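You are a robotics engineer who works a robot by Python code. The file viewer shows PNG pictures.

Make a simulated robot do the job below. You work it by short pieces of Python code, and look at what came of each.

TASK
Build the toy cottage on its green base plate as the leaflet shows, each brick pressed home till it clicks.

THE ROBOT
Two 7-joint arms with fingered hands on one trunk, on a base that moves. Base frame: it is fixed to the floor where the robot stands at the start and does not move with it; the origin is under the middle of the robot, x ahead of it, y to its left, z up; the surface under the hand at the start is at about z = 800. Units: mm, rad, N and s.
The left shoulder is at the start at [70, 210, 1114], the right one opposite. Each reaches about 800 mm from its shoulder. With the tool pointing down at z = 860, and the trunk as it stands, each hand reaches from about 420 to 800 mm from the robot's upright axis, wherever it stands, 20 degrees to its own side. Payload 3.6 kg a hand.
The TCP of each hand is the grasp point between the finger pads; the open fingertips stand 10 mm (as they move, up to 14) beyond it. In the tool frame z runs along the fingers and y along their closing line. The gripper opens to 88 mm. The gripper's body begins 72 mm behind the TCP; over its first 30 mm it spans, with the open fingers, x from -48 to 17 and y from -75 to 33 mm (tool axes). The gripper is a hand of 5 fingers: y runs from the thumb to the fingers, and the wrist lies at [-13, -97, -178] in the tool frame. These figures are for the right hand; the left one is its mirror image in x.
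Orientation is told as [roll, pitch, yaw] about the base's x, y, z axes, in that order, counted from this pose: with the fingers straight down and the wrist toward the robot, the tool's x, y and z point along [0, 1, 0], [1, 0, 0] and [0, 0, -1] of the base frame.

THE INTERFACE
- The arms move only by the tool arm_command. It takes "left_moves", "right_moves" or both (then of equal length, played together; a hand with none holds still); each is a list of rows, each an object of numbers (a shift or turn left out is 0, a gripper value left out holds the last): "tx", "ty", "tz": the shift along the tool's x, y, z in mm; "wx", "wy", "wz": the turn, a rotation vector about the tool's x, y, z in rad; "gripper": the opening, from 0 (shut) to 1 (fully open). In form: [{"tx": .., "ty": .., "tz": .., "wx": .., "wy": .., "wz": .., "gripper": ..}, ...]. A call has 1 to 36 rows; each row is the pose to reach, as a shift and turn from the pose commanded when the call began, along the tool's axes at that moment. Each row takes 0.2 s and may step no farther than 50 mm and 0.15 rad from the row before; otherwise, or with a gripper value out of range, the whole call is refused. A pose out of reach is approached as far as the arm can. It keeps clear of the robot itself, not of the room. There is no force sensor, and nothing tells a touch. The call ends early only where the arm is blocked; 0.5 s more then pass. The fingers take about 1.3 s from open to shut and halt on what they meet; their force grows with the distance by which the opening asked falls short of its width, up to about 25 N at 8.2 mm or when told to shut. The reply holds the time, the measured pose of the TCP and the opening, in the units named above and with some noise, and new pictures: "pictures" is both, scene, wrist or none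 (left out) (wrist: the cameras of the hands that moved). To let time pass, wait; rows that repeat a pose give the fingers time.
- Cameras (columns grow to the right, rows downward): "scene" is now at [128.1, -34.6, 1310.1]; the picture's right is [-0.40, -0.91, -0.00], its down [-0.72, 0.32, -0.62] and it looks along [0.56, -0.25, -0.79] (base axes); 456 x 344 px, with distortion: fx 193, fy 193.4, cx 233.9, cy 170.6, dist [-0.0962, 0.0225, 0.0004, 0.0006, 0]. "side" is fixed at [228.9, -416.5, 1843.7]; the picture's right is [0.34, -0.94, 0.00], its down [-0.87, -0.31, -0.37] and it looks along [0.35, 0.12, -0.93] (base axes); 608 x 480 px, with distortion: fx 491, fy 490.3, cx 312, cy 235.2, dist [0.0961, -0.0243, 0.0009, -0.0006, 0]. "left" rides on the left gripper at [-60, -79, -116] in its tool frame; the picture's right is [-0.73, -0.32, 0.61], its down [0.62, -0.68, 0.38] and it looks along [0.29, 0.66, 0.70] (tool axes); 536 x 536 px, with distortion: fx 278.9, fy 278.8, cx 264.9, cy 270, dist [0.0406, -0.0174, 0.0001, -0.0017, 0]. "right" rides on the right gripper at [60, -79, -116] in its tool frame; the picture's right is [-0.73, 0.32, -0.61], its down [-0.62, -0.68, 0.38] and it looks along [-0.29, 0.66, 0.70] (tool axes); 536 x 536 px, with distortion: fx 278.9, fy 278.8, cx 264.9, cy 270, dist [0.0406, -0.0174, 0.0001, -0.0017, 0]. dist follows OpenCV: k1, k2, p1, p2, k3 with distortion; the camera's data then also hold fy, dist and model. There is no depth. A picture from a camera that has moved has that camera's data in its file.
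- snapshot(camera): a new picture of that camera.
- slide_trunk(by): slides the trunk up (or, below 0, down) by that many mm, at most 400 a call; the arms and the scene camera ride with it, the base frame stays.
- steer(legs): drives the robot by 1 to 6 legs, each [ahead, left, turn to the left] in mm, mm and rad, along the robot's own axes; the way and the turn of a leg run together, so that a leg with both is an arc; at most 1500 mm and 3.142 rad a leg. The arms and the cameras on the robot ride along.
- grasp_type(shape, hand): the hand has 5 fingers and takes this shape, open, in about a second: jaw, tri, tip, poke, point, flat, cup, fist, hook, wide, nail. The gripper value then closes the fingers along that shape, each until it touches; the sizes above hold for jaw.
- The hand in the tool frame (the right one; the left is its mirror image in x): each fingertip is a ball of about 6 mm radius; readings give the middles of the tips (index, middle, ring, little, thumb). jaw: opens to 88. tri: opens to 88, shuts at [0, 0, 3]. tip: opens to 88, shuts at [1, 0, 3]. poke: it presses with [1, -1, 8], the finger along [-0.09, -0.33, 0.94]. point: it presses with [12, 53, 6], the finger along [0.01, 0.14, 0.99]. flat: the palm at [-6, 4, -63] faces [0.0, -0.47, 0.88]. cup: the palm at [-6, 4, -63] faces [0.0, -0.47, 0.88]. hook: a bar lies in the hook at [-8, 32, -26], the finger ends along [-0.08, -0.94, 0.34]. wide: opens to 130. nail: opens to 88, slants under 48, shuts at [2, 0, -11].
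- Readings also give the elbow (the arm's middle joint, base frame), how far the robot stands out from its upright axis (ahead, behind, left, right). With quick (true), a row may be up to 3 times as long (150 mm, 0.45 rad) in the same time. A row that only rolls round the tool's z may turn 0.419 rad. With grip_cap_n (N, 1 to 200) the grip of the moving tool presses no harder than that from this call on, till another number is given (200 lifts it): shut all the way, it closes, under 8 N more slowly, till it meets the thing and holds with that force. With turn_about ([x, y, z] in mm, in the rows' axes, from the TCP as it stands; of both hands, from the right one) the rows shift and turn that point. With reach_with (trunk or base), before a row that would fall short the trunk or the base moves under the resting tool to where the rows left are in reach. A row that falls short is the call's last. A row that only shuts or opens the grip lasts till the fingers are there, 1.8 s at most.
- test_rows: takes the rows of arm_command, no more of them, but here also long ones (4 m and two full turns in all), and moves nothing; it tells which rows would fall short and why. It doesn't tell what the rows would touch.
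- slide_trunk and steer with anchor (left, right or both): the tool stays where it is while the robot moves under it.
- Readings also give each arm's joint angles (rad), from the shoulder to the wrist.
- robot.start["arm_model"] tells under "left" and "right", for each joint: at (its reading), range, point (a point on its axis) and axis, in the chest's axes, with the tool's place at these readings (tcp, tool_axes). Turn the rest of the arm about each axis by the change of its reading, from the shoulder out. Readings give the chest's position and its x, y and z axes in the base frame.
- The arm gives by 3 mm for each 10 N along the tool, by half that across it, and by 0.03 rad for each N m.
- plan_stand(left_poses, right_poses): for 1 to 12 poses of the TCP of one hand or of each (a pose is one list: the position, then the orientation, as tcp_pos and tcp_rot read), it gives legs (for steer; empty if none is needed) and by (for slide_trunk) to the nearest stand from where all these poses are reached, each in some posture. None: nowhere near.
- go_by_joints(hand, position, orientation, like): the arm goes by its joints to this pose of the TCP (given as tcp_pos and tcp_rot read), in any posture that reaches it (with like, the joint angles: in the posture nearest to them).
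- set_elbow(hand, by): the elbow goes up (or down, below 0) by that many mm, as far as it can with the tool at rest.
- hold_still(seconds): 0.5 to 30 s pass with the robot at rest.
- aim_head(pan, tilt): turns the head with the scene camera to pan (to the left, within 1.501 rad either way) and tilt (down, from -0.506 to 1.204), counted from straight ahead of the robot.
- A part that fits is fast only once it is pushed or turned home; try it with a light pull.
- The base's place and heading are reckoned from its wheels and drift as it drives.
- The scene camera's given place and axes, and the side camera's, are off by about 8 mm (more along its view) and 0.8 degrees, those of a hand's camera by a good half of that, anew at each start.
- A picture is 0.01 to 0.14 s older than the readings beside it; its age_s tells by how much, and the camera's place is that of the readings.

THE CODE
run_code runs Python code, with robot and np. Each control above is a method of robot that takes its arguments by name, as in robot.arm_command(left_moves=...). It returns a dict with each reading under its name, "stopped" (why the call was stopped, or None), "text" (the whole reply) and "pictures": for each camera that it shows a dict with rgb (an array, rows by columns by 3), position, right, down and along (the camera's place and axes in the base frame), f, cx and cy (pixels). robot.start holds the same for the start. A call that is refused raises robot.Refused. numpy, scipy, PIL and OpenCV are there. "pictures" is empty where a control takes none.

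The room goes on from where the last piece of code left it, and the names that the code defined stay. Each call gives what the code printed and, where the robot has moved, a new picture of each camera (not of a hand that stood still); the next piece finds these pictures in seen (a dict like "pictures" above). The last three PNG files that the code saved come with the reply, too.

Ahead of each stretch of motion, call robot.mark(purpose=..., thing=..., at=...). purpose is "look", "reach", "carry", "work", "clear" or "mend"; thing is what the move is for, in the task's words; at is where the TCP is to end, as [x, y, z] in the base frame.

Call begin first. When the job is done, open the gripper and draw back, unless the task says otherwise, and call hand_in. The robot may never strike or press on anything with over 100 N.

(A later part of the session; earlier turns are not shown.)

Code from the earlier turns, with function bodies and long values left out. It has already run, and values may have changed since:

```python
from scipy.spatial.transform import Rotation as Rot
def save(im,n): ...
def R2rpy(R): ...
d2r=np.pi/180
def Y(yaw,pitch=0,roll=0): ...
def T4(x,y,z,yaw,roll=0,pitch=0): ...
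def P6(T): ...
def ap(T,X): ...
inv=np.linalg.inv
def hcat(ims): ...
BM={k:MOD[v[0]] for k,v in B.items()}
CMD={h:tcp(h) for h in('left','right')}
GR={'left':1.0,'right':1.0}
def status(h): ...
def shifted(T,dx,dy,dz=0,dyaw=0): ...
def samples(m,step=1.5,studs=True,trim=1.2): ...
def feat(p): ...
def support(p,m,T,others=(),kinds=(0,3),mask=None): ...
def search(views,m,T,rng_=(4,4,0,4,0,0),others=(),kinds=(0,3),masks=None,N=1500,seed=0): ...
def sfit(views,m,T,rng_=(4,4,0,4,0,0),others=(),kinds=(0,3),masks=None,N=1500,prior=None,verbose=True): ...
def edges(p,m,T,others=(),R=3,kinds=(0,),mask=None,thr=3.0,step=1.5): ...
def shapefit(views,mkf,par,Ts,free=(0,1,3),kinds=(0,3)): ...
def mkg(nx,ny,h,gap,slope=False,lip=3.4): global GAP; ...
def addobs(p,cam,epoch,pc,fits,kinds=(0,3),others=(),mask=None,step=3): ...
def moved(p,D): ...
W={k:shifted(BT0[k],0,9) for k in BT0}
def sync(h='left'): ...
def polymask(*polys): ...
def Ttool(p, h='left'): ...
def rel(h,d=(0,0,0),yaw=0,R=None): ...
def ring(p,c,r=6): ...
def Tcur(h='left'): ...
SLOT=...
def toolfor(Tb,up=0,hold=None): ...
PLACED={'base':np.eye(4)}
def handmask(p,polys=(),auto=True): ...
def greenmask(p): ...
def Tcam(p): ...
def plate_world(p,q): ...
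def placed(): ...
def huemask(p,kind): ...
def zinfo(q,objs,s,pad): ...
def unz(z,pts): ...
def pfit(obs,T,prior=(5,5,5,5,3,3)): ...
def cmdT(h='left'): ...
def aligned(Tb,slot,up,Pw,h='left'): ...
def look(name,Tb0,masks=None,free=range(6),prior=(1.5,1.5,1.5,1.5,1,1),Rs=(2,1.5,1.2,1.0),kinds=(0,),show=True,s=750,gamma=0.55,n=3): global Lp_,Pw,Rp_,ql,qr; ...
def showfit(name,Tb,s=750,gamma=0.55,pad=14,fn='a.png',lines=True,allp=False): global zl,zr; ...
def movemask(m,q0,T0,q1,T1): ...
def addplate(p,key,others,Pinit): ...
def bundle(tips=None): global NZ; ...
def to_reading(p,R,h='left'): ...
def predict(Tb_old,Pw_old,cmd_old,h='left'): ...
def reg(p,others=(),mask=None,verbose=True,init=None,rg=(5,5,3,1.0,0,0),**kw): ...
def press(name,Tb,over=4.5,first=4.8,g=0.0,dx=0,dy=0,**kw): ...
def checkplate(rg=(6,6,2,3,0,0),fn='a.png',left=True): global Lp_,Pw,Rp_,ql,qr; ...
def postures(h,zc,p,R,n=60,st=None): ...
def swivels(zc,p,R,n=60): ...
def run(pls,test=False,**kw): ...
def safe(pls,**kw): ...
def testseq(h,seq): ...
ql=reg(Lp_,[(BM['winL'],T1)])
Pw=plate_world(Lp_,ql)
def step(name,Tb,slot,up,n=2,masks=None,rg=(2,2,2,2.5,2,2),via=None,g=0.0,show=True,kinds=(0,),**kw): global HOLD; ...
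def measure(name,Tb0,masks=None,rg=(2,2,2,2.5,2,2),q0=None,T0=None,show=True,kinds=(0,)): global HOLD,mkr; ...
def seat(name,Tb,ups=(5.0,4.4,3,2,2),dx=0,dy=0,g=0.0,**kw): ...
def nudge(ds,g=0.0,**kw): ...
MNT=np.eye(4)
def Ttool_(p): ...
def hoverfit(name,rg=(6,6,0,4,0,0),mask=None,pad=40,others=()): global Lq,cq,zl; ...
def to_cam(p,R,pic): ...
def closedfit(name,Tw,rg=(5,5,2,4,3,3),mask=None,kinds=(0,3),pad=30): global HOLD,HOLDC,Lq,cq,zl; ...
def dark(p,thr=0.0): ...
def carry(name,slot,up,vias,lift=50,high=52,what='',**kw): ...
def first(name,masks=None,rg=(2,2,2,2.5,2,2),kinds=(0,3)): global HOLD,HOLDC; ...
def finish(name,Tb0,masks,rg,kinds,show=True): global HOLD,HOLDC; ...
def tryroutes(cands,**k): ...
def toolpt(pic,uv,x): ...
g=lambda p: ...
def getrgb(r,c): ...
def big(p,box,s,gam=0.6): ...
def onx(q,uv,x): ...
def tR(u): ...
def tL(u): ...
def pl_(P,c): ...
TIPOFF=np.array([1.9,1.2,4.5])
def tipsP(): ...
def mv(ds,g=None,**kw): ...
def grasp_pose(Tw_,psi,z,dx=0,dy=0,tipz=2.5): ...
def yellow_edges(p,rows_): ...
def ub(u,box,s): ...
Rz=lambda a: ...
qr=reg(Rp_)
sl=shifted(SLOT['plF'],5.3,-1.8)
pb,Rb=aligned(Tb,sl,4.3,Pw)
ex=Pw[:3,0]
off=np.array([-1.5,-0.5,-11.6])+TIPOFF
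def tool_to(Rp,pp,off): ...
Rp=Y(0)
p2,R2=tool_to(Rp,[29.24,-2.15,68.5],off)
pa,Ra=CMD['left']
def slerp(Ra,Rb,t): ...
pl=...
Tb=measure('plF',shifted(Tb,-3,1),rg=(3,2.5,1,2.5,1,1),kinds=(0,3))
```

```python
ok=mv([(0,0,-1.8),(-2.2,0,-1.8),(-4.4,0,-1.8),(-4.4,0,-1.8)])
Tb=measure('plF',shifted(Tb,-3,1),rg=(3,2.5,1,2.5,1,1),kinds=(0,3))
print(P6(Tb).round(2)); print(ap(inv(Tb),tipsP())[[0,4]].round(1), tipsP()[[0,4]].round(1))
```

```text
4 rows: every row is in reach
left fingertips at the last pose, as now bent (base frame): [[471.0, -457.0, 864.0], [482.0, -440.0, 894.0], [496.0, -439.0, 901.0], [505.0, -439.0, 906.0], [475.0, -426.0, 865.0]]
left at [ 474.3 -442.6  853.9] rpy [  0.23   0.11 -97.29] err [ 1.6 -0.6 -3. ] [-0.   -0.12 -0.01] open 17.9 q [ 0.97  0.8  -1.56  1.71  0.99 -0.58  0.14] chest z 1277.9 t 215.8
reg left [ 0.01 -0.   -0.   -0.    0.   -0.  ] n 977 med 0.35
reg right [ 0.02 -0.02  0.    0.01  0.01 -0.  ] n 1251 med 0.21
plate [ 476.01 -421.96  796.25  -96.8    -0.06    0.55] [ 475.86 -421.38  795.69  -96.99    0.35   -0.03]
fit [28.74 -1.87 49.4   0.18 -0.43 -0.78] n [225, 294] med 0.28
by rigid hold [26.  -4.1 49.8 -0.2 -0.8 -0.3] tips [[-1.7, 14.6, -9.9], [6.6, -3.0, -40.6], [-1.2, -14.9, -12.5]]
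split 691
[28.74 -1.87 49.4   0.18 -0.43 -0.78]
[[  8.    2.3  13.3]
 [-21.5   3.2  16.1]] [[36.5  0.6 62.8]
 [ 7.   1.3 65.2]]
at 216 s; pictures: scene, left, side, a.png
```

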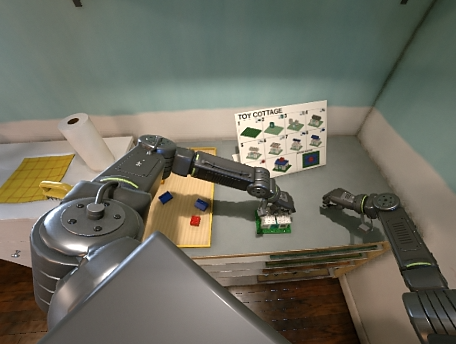

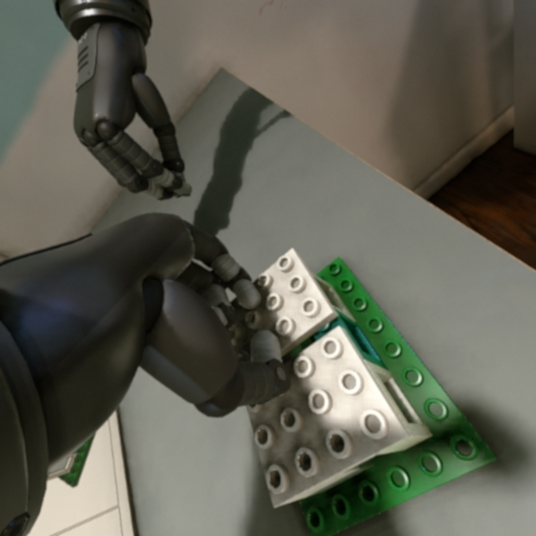

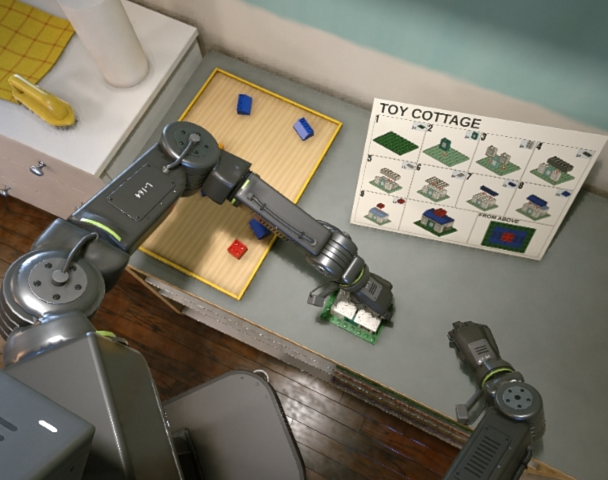

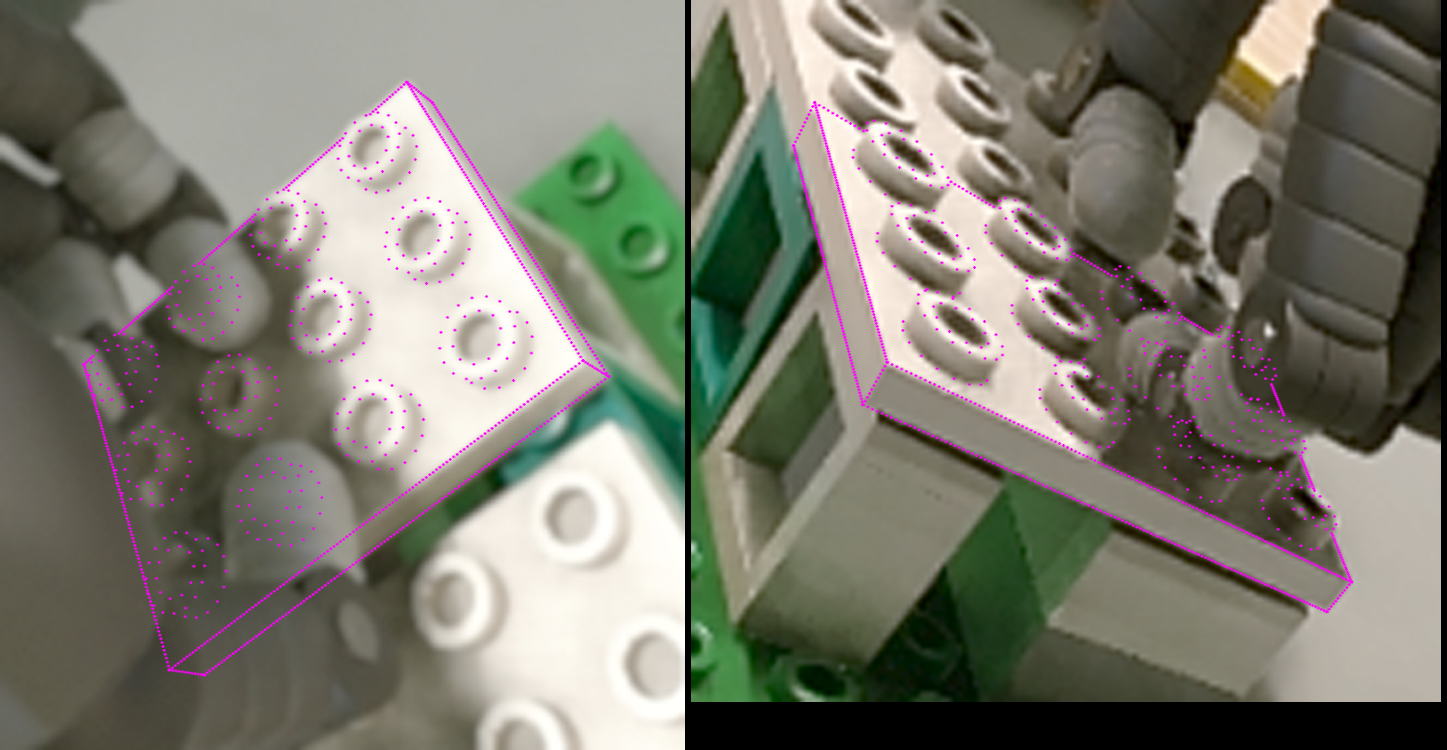

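```python
def mvr(ds,g=None,about=None,**kw):
    """ds: (dx,dy,dz,rx,ry,rz) in plate axes, turning about the plate-frame point 'about'"""
    T0=cmdT(); pl=[]
    c=ap(Tcam(ql)@inv(MNT),[0,0,0]) if about is None else np.array(about,float)
    cw=T0[:3,3]+Pw[:3,:3]@(c-ap(Tcam(ql)@inv(MNT),[0,0,0]))
    for i,d in enumerate(ds):
        d=np.r_[d,np.zeros(6-len(d))]; gg=GR['left'] if g is None else (g[i] if isinstance(g,(list,tuple)) else g)
        Rr=Rot.from_rotvec(Pw[:3,:3]@d[3:]*d2r).as_matrix()
        pl.append((cw+Rr@(T0[:3,3]-cw)+Pw[:3,:3]@d[:3],Rr@T0[:3,:3],gg))
    return safe({'left':pl},**kw)
ok=mvr([(0,-0.7,-1.6,0,-3),(0,-0.7,-1.9,0,-3),(-2,-0.7,-1.9,0,-3),(-3.8,-0.7,-1.9,0,-3),(-3.8,-0.7,-1.9,0,-3)],g=[18/88,12/88,12/88,12/88,12/88],about=tipsP()[0],grip_cap_n=2.5)
Tb=measure('plF',shifted(Tb,-3,1),rg=(3,2.5,1,2.5,1,1),kinds=(0,3))
print(P6(Tb).round(2)); print(ap(inv(Tb),tipsP())[[0,4]].round(1), tipsP()[[0,4]].round(1))
```

```text
5 rows: every row is in reach
left fingertips at the last pose, as now bent (base frame): [[471.0, -453.0, 862.0], [482.0, -435.0, 891.0], [496.0, -433.0, 898.0], [505.0, -433.0, 903.0], [474.0, -423.0, 862.0]]
left at [ 475.2 -436.9  853.2] rpy [  0.06  -2.75 -96.83] err [ 2.8  1.5 -1.1] [0.16 0.06 0.44] open 16.5 q [ 0.94  0.84 -1.54  1.73  0.96 -0.52  0.14] chest z 1276.9 t 217.2
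reg left [ 0.05 -0.01 -0.01  0.    0.02 -0.01] n 1061 med 0.32
reg right [ 0.01 -0.01  0.02  0.    0.   -0.  ] n 1290 med 0.21
plate [ 475.29 -422.07  796.87  -96.94   -0.26    0.48] [ 475.87 -421.13  795.44  -96.95    0.23   -0.01]
fit [26.58  0.07 49.32  4.86 -0.38 -0.46] n [212, 294] med 0.25
by rigid hold [23.3 -1.  48.4  0.8 -0.4 -3.6] tips [[-1.7, 14.8, -11.4], [7.3, -3.2, -43.7], [-1.1, -13.0, -13.2]]
split 673
[26.58  0.07 49.32  4.86 -0.38 -0.46]
[[  5.7  -0.2  14.7]
 [-22.    2.8  15.3]] [[32.2  0.4 64.1]
 [ 4.3  1.1 64.4]]
at 217 s; pictures: scene, left, side, a.png
```

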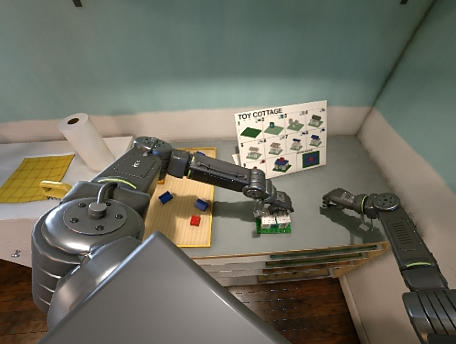

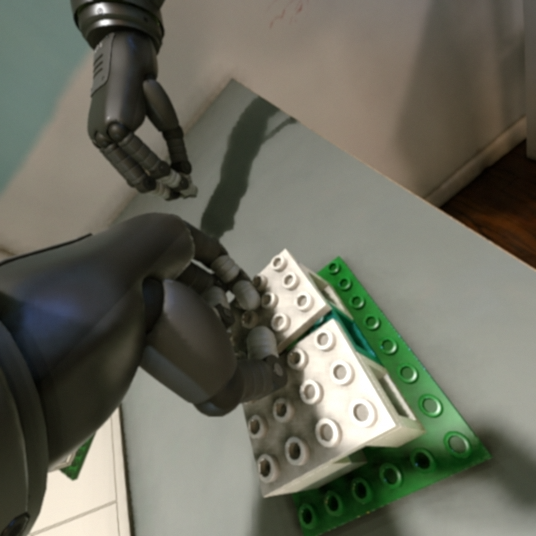

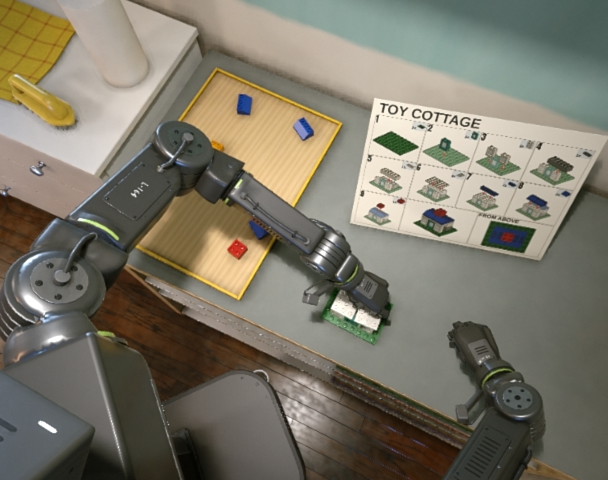

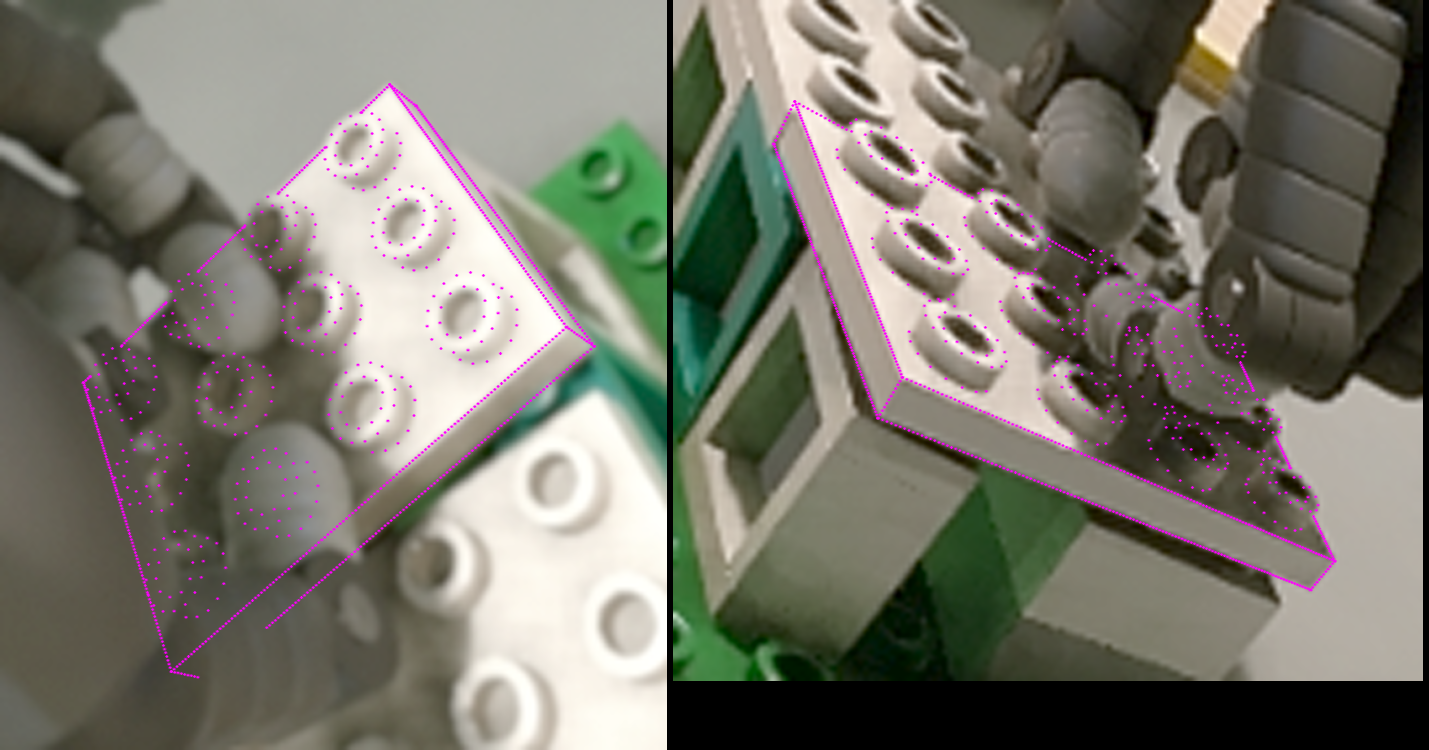

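```python
ok=mvr([(-0.3,0,-1.2,0,0,-0.8),(-1.6,0,-1.2,0,0,-3),(-2.8,0,-1.2,0,0,-4.9),(-2.8,0,-1.2,0,0,-4.9)],about=[26.58,0.07,55])
Tb=measure('plF',T4(25,0,49,2),rg=(2,2.5,1.5,3.5,1,1),kinds=(0,3))
print(P6(Tb).round(2)); print(ap(inv(Tb),tipsP())[[0,4]].round(1), tipsP()[[0,4]].round(1))
```

```text
4 rows: every row is in reach
left fingertips at the last pose, as now bent (base frame): [[471.0, -449.0, 861.0], [483.0, -433.0, 894.0], [498.0, -432.0, 900.0], [508.0, -434.0, 905.0], [478.0, -423.0, 862.0]]
left at [ 475.6 -437.9  852.2] rpy [   0.11   -2.75 -101.81] err [ 2.  -2.1 -0.9] [ 0.16 -0.06  0.36] open 17.0 q [ 0.99  0.83 -1.6   1.7   1.12 -0.48 -0.04] chest z 1276.8 t 218.3
reg left [-0.02  0.01 -0.01 -0.   -0.    0.01] n 1040 med 0.32
reg right [ 0.01  0.01  0.01 -0.    0.   -0.  ] n 1304 med 0.21
plate [ 475.39 -421.85  796.76  -96.85    0.15    0.25] [ 475.9  -421.1   795.4   -96.96    0.25   -0.  ]
fit [25.43 -0.61 49.26  2.83 -0.35 -0.35] n [226, 293] med 0.27
by rigid hold [27.8 -0.2 48.3 -0.2 -0.7 -0.2] tips [[-1.7, 14.8, -11.4], [7.3, -3.2, -43.7], [-1.4, -11.8, -13.4]]
split 674
[25.43 -0.61 49.26  2.83 -0.35 -0.35]
[[  5.4  -0.3  14.3]
 [-21.    3.6  15.1]] [[30.8 -0.6 63.6]
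 [ 4.2  2.  64.2]]
at 218 s; pictures: scene, left, side, a.png
```

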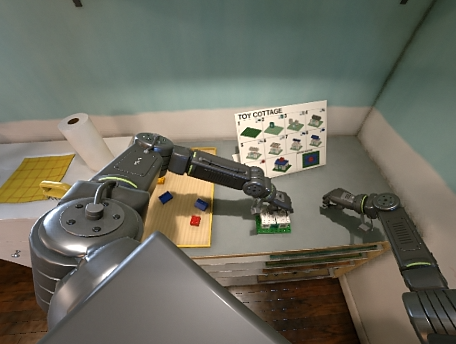

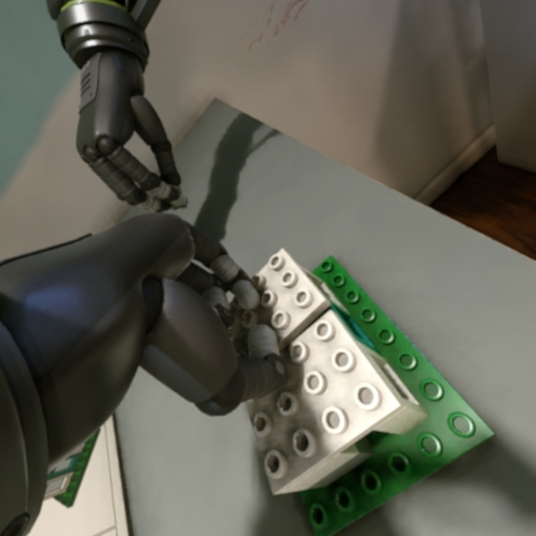

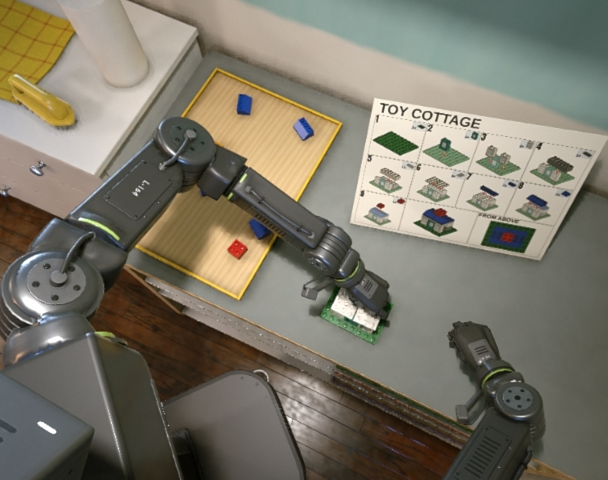

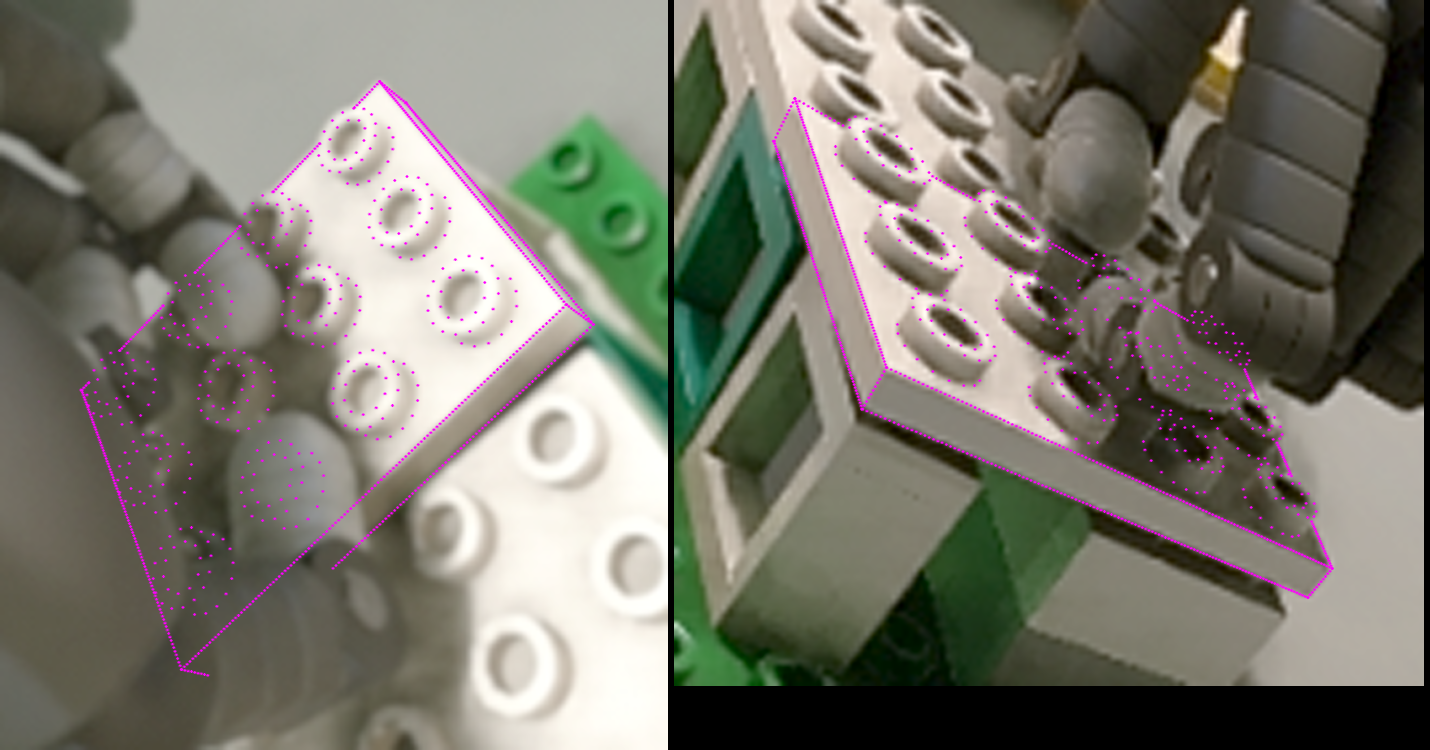

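```python
import inspect
print(SLOT); print(PLACED); print({k:np.round(P6(v),2) if hasattr(v,'shape') and v.shape==(4,4) else v for k,v in W.items()})
print(BM.keys())
```

```text
{'door': array([[  1. ,   0. ,   0. ,   0. ],
       [  0. ,   1. ,   0. , -24. ],
       [  0. ,   0. ,   1. ,   6.4],
       [  0. ,   0. ,   0. ,   1. ]]), 'winL': array([[ -1. ,  -0. ,   0. ,  32. ],
       [  0. ,  -1. ,   0. , -24. ],
       [  0. ,   0. ,   1. ,   6.4],
       [  0. ,   0. ,   0. ,   1. ]]), 'winR': array([[ -1. ,  -0. ,   0. , -32. ],
       [  0. ,  -1. ,   0. , -24. ],
       [  0. ,   0. ,   1. ,   6.4],
       [  0. ,   0. ,   0. ,   1. ]]), 'grey': array([[ 1. ,  0. ,  0. ,  0. ],
       [ 0. ,  1. ,  0. , 16. ],
       [ 0. ,  0. ,  1. ,  6.4],
       [ 0. ,  0. ,  0. ,  1. ]]), 'white': array([[-1. , -0. ,  0. ,  0. ],
       [ 0. , -1. ,  0. , 16. ],
       [ 0. ,  0. ,  1. , 25.6],
       [ 0. ,  0. ,  0. ,  1. ]]), 'greyB': array([[-1. , -0. ,  0. ,  0. ],
       [ 0. , -1. ,  0. , 25. ],
       [ 0. ,  0. ,  1. , 10.4],
       [ 0. ,  0. ,  0. ,  1. ]]), 'plN': array([[ -1. ,  -0. ,   0. , -24. ],
       [  0. ,  -1. ,   0. ,   0. ],
       [  0. ,   0. ,   1. ,  44.8],
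       [  0. ,   0. ,   0. ,   1. ]]), 'plF': array([[ 1. ,  0. ,  0. , 24. ],
       [ 0. ,  1. ,  0. ,  0. ],
       [ 0. ,  0. ,  1. , 44.8],
       [ 0. ,  0. ,  0. ,  1. ]])}
{'base': array([[1., 0., 0., 0.],
       [0., 1., 0., 0.],
       [0., 0., 1., 0.],
       [0., 0., 0., 1.]]), 'door': array([[  1. ,   0. ,   0. ,   0. ],
       [  0. ,   1. ,   0. , -24. ],
       [  0. ,   0. ,   1. ,   6.4],
       [  0. ,   0. ,   0. ,   1. ]]), 'winR': array([[ -1. ,  -0. ,   0. , -32. ],
       [  0. ,  -1. ,   0. , -24. ],
       [  0. ,   0. ,   1. ,   6.4],
       [  0. ,   0. ,   0. ,   1. ]]), 'winL': array([[ -1. ,  -0. ,   0. ,  32. ],
       [  0. ,  -1. ,   0. , -24. ],
       [  0. ,   0. ,   1. ,   6.4],
       [  0. ,   0. ,   0. ,   1. ]]), 'grey': array([[ 1. ,  0. ,  0. ,  0. ],
       [ 0. ,  1. ,  0. , 16. ],
       [ 0. ,  0. ,  1. ,  6.4],
       [ 0. ,  0. ,  0. ,  1. ]]), 'white': array([[-1. , -0. ,  0. ,  0. ],
       [ 0. , -1. ,  0. , 16. ],
       [ 0. ,  0. ,  1. , 25.6],
       [ 0. ,  0. ,  0. ,  1. ]]), 'plN': array([[ -1. ,  -0. ,   0. , -24. ],
       [  0. ,  -1. ,   0. ,   0. ],
       [  0. ,   0. ,   1. ,  44.8],
       [  0. ,   0. ,   0. ,   1. ]])}
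{'door': array([862.69,  86.57, 801.55,  14.13,   0.  ,   0.  ]), 'winL': array([550.54, 110.72, 801.55, 101.24,   0.  ,   0.  ]), 'winR': array([ 468.22, -124.91,  801.55,   60.46,    0.  ,    0.  ]), 'grey': array([667.47, 107.27, 801.55, -11.03,   0.  ,   0.  ]), 'white': array([ 748.42, -117.13,  801.55,   23.85,    0.  ,    0.  ]), 'plN': array([471. ,  17. , 802.8,  88. ,   0. ,   0. ]), 'plF': array([793.41,  25.09, 802.6 ,  25.83,   0.  ,   0.  ]), 's1': array([869.15,   8.78, 801.55,  15.81,   0.  ,   0.  ]), 's2': array([ 855.09, -153.65,  801.55, -128.38,    0.  ,    0.  ]), 's3': array([631.46,  -7.15, 801.55, -53.51,   0.  ,   0.  ]), 's4': array([ 577.24, -153.86,  801.55, -128.26,    0.  ,    0.  ]), 'red': array([ 510.18, -129.67,  801.55,  -17.2 ,    0.  ,    0.  ]), 'orange': array([724.78,  25.2 , 802.6 ,  -8.03,   0.  ,   0.  ]), 'base': array([ 475.64, -421.48,  796.3 ,  -96.96,    0.  ,    0.  ]), 'door0': array([786.4 , 100.89, 801.55,  17.69,   0.  ,   0.  ]), 'base0': array([ 458.69, -431.25,  796.11,  -97.84,    0.  ,    0.  ])}
dict_keys(['door', 'winL', 'winR', 'grey', 'white', 'plN', 'plF', 's1', 's2', 's3', 's4', 'red', 'orange', 'base', 'door0', 'base0'])
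at 218 s; pictures: none, as the robot has not moved
```

```python
Tb=T4(25.43,-0.61,49.26,2.83)
Tb=measure('plF',Tb,rg=(2,2,1,3,1,1),kinds=(0,3))
print(P6(Tb).round(2)); print(tipsP())
```

```text
reg left [ 0.01  0.01 -0.   -0.    0.    0.  ] n 1020 med 0.31
reg right [ 0.01 -0.01  0.    0.    0.    0.  ] n 1300 med 0.21
plate [ 475.38 -421.85  796.78  -96.85    0.15    0.25] [ 475.91 -421.08  795.39  -96.96    0.24    0.01]
fit [25.41 -0.62 49.25  2.85 -0.37 -0.36] n [226, 292] med 0.28
by rigid hold [25.4 -0.6 49.2  2.8 -0.3 -0.3] tips [[-1.7, 14.8, -11.4], [7.3, -3.2, -43.7], [-1.4, -11.8, -13.4]]
split 674
[25.41 -0.62 49.25  2.85 -0.37 -0.36]
[[ 30.75434336  -0.5593073   63.55934606]
 [ 11.9245198   10.09511991  94.86766645]
 [  9.91296847  23.6169014  101.81425458]
 [ 10.63899302  33.2890703  105.81700826]
 [  4.211179     2.04020394  64.15345635]]
at 218 s; pictures: a.png
```

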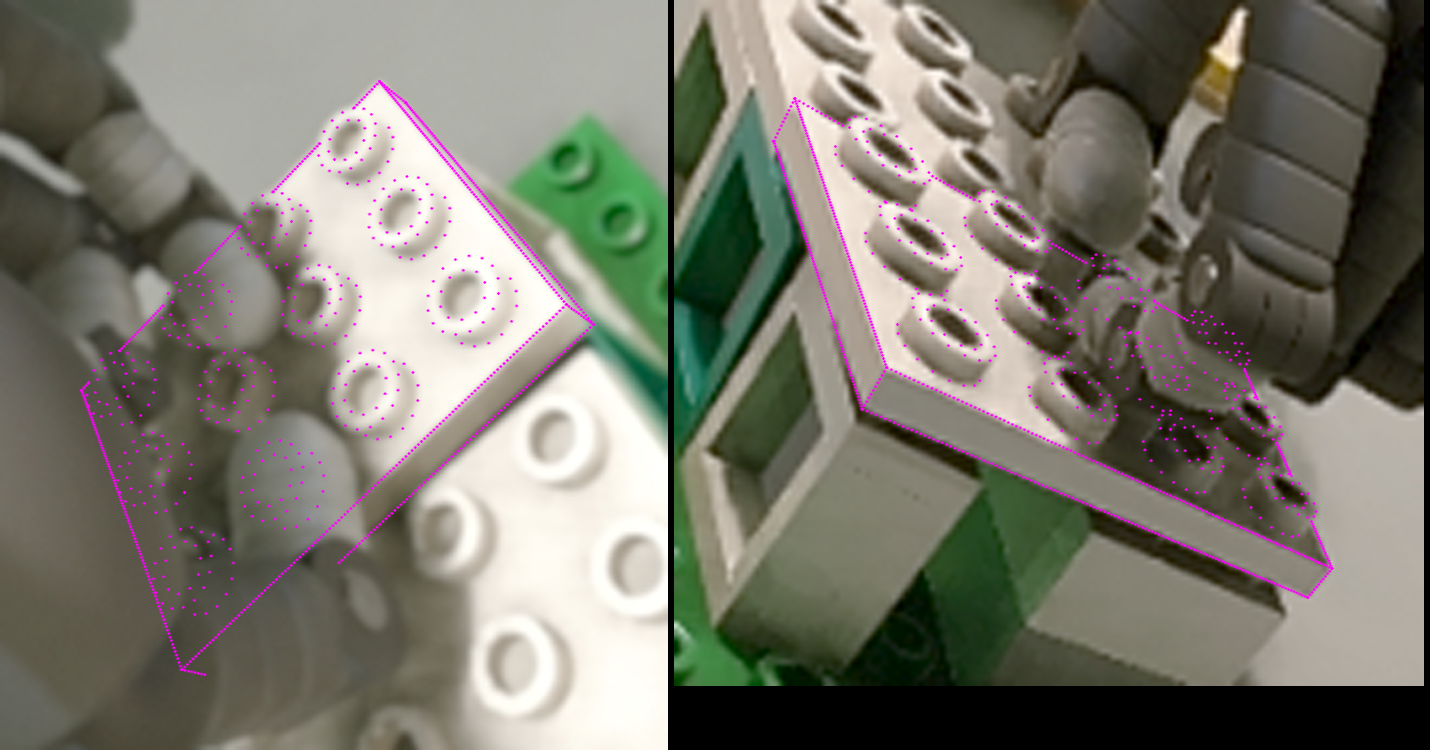

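```python
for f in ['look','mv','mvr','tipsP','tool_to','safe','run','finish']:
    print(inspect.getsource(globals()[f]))
save(hcat([big(ql,(0,0,536,536),1.5),big(qr,(0,0,536,536),1.5)]),'b.png')
print(BM['plF'].keys() if isinstance(BM['plF'],dict) else type(BM['plF']))
print(BM['plF'])
print(BM['s1']); print(BM['red'])
```

```text
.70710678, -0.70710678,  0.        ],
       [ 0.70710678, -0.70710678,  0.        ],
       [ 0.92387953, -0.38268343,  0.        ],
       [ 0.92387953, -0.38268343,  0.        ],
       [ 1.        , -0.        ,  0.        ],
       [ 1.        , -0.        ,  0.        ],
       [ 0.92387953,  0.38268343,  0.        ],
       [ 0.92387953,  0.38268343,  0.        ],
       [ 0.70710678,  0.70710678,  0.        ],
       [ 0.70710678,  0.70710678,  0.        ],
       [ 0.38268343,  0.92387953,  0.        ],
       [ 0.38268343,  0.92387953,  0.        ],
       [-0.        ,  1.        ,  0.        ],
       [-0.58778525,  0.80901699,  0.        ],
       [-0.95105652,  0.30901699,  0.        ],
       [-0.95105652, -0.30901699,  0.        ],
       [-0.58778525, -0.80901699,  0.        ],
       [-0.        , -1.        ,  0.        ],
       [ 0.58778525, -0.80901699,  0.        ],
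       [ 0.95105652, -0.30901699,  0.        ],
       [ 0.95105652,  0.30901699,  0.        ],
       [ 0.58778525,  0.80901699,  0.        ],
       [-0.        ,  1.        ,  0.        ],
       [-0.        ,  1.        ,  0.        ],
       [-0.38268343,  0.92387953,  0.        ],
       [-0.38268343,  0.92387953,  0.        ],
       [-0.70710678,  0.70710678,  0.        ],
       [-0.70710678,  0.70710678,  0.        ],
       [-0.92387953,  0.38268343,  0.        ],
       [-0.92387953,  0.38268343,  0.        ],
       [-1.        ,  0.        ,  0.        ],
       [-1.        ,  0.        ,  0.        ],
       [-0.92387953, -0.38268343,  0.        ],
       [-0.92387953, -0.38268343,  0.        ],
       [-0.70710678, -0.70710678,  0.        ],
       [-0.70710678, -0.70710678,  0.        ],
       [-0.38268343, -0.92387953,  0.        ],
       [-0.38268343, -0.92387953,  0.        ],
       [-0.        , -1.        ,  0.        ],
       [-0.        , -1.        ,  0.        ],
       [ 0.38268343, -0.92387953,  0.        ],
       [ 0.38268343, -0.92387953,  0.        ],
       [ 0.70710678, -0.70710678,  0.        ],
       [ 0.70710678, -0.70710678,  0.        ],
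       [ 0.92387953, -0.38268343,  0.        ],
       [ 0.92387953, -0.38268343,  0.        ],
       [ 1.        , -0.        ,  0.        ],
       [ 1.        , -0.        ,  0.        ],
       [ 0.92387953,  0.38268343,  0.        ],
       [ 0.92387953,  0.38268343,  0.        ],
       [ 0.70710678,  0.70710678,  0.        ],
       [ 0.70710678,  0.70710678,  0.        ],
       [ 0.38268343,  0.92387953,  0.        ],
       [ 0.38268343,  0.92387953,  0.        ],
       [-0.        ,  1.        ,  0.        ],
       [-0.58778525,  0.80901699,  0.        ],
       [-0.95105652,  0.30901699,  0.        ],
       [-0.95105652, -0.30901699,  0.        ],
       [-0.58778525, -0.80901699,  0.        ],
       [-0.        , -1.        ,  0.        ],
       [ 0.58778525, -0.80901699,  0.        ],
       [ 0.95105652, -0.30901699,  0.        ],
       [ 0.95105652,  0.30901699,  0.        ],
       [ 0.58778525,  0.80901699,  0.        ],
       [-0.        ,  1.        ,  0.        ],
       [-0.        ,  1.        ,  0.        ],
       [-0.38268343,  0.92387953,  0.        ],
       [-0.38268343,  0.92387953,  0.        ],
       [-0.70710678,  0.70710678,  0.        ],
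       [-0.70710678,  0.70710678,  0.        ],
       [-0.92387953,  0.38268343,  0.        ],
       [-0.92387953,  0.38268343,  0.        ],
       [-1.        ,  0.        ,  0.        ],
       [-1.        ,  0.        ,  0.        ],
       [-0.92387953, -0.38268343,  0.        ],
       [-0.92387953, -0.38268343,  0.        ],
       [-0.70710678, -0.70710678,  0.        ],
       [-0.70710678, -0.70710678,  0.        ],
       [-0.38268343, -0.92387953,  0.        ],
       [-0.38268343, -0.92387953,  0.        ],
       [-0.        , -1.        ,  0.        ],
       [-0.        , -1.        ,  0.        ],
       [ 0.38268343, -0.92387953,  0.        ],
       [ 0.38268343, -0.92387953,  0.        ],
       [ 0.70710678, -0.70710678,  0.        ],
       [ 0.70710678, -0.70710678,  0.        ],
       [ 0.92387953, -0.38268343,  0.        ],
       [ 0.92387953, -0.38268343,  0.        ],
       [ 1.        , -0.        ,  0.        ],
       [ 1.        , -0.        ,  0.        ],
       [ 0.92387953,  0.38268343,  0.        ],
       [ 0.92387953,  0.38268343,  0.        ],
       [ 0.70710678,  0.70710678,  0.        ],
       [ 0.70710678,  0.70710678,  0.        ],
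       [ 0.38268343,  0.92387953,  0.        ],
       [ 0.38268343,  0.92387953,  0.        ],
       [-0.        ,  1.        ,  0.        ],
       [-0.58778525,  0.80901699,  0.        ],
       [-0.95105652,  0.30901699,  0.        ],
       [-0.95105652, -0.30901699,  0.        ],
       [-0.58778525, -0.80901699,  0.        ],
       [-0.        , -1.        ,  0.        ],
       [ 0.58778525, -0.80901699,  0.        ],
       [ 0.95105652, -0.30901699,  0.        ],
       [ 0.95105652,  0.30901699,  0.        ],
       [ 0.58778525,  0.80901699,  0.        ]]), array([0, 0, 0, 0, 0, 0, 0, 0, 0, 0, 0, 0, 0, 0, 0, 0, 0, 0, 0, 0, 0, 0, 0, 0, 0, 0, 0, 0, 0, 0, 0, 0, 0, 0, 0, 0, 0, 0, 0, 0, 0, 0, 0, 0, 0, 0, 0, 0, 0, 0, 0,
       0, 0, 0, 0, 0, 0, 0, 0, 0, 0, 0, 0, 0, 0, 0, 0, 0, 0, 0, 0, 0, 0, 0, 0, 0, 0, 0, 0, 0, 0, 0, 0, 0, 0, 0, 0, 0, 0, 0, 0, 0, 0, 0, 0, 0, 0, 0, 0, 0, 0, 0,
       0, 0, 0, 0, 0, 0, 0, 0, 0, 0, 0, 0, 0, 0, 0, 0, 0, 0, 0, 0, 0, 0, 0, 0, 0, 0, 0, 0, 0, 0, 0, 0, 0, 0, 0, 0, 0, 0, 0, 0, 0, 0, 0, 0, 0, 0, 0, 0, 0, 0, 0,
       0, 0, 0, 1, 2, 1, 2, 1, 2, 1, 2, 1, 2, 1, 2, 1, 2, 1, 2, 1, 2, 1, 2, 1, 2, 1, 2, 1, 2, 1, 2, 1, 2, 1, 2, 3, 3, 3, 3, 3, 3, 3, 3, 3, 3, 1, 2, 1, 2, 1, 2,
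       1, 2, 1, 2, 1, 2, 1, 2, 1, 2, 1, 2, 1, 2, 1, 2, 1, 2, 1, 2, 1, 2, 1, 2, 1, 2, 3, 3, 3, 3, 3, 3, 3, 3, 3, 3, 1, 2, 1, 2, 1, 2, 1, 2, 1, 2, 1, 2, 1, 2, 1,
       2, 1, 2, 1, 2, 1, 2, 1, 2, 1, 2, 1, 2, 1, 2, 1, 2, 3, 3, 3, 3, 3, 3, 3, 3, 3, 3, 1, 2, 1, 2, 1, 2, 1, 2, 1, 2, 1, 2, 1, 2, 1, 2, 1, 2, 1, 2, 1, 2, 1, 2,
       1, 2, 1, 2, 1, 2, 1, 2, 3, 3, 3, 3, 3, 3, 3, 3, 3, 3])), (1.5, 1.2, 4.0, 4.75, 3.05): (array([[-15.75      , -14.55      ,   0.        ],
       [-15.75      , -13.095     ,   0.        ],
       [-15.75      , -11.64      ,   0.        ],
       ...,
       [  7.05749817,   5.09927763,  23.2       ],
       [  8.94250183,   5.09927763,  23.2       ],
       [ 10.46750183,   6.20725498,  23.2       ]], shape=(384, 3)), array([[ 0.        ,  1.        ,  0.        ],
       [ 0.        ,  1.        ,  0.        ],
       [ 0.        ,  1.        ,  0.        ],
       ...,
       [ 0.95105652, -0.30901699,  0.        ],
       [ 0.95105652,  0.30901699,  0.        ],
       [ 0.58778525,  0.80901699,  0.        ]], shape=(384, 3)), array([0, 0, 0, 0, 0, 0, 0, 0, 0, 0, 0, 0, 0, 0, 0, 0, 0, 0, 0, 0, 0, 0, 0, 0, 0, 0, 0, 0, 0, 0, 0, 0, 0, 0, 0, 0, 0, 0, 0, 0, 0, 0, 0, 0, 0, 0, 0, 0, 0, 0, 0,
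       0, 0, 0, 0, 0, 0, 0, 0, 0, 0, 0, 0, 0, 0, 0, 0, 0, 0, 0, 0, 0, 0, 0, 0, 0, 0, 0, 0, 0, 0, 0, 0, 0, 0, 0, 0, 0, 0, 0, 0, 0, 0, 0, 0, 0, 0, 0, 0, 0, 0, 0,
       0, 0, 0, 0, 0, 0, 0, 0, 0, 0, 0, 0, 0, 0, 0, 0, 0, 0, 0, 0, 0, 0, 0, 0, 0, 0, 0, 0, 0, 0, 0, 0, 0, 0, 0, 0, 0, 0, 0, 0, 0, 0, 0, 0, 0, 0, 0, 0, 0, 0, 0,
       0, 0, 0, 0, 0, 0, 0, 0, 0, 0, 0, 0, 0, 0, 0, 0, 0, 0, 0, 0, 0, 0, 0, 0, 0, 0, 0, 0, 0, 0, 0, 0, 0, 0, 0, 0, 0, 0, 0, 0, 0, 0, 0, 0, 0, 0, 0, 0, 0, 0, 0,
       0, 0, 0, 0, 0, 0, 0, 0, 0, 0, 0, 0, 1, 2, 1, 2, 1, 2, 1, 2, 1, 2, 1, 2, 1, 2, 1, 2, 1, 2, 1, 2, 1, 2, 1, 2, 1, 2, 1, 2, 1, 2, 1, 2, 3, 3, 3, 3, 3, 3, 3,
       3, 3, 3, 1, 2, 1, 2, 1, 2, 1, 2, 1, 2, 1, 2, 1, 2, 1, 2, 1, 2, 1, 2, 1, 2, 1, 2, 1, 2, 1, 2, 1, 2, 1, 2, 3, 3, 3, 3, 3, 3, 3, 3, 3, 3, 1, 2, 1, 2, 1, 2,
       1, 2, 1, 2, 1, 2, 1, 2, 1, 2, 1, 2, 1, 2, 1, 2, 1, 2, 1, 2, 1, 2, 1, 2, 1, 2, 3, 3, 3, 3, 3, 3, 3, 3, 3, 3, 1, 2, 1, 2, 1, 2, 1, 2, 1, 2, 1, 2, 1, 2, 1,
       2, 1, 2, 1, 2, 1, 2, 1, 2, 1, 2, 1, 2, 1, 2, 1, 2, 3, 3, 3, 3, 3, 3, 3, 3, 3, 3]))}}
at 218 s; pictures: b.png
```

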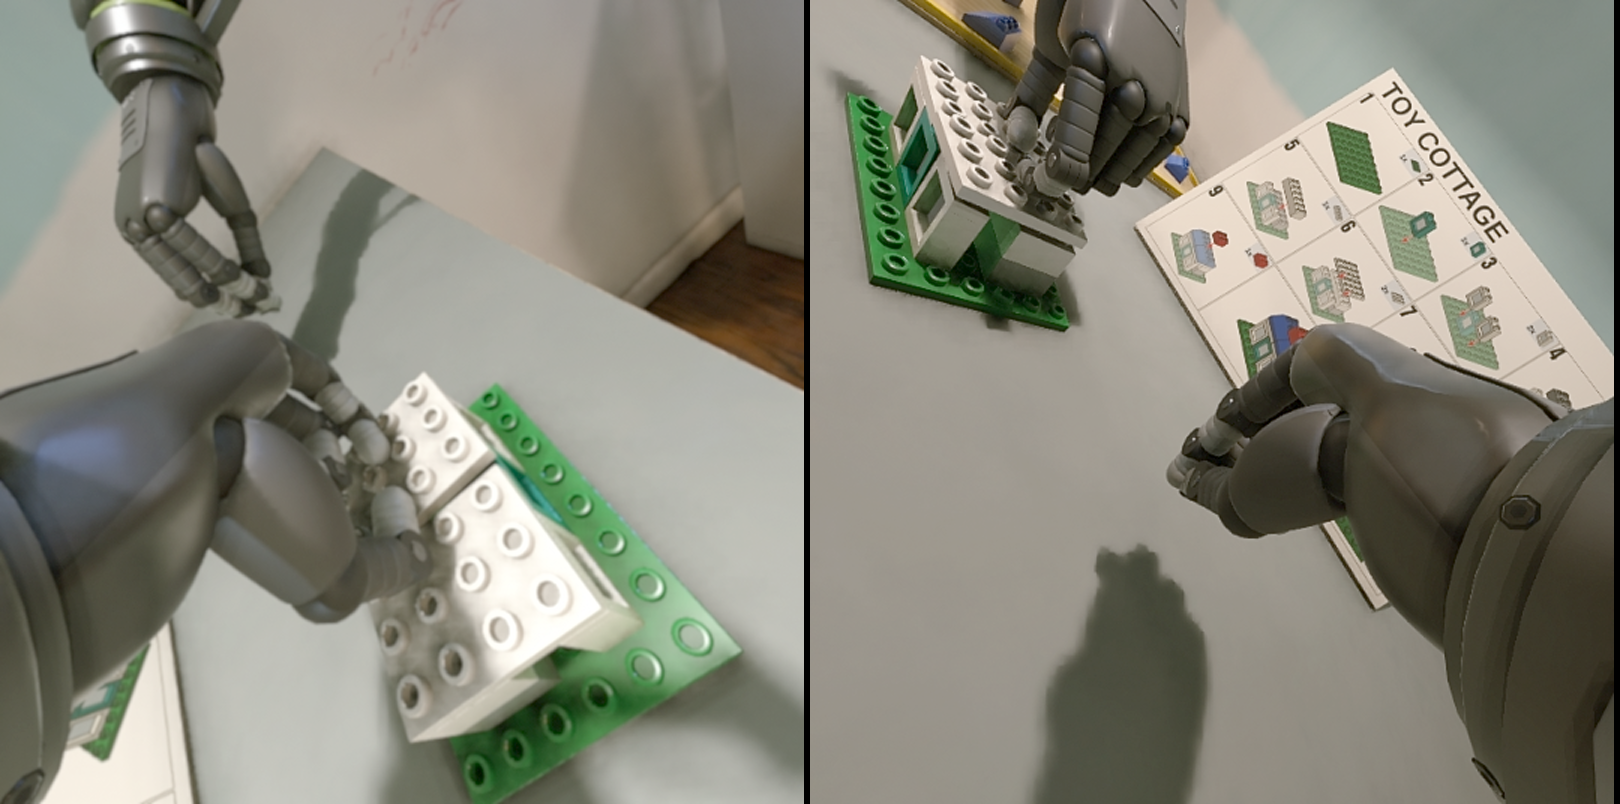

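```python
robot.mark(purpose='reach',thing='second white roof plate',at=[473,-445,872])
ok=mv([(0,0,0),(0,0,3),(3,0,15),(6,-1,26)],g=22/88)
r=robot.grasp_type(shape='tip',hand='left'); LAST=r; GR['left']=1.0
print(ok,r['left_fingertips'])
Tb=measure('plF',Tb,rg=(2,2,1,3,1,1),kinds=(0,3))
print(P6(Tb).round(2)); print(tipsP().round(1)); print(P6(Tcam(ql)@inv(MNT)).round(1))
```

```text
4 rows: every row is in reach
left fingertips at the last pose, as now bent (base frame): [[469.0, -455.0, 887.0], [482.0, -439.0, 920.0], [496.0, -438.0, 925.0], [506.0, -440.0, 930.0], [474.0, -429.0, 888.0]]
left at [ 475.1 -442.2  876.1] rpy [   0.     -2.64 -101.81] err [ 3.3 -0.5 -3. ] [0.3  0.03 0.35] open 24.3 q [ 1.02  0.85 -1.58  1.74  1.13 -0.54 -0.02] chest z 1276.8 t 220.1
True [[0.3, 46.3, 3.3], [6.7, -2.8, -39.1], [21.3, -6.3, -45.9], [30.2, -7.3, -52.5], [-0.4, -48.5, 0.8]]
reg left [ 0.01  0.01 -0.01 -0.    0.   -0.  ] n 1012 med 0.3
reg right [ 0.01 -0.    0.01  0.    0.   -0.  ] n 1272 med 0.2
plate [ 475.84 -421.42  797.57  -96.87    0.1     0.38] [ 475.87 -421.19  795.58  -96.96    0.3    -0.  ]
fit [23.68 -3.   49.21 -0.05 -0.52 -0.24] n [278, 300] med 0.27
by rigid hold [30.  -1.2 72.5  2.9 -0.4 -0.4] tips [[0.3, 46.3, 3.3], [6.7, -2.8, -39.1], [-0.4, -48.5, 0.8]]
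split 706
[23.68 -3.   49.21 -0.05 -0.52 -0.24]
[[ 68.4  -1.3  73.6]
 [ 17.8   9.5 113.3]
 [ 15.2  24.4 119.9]
 [ 14.7  33.4 126.4]
 [-26.1   6.1  71. ]]
[ 20.5   0.6  78.8  85.1 176.9   0. ]
at 225 s; pictures: scene, left, side, a.png
```

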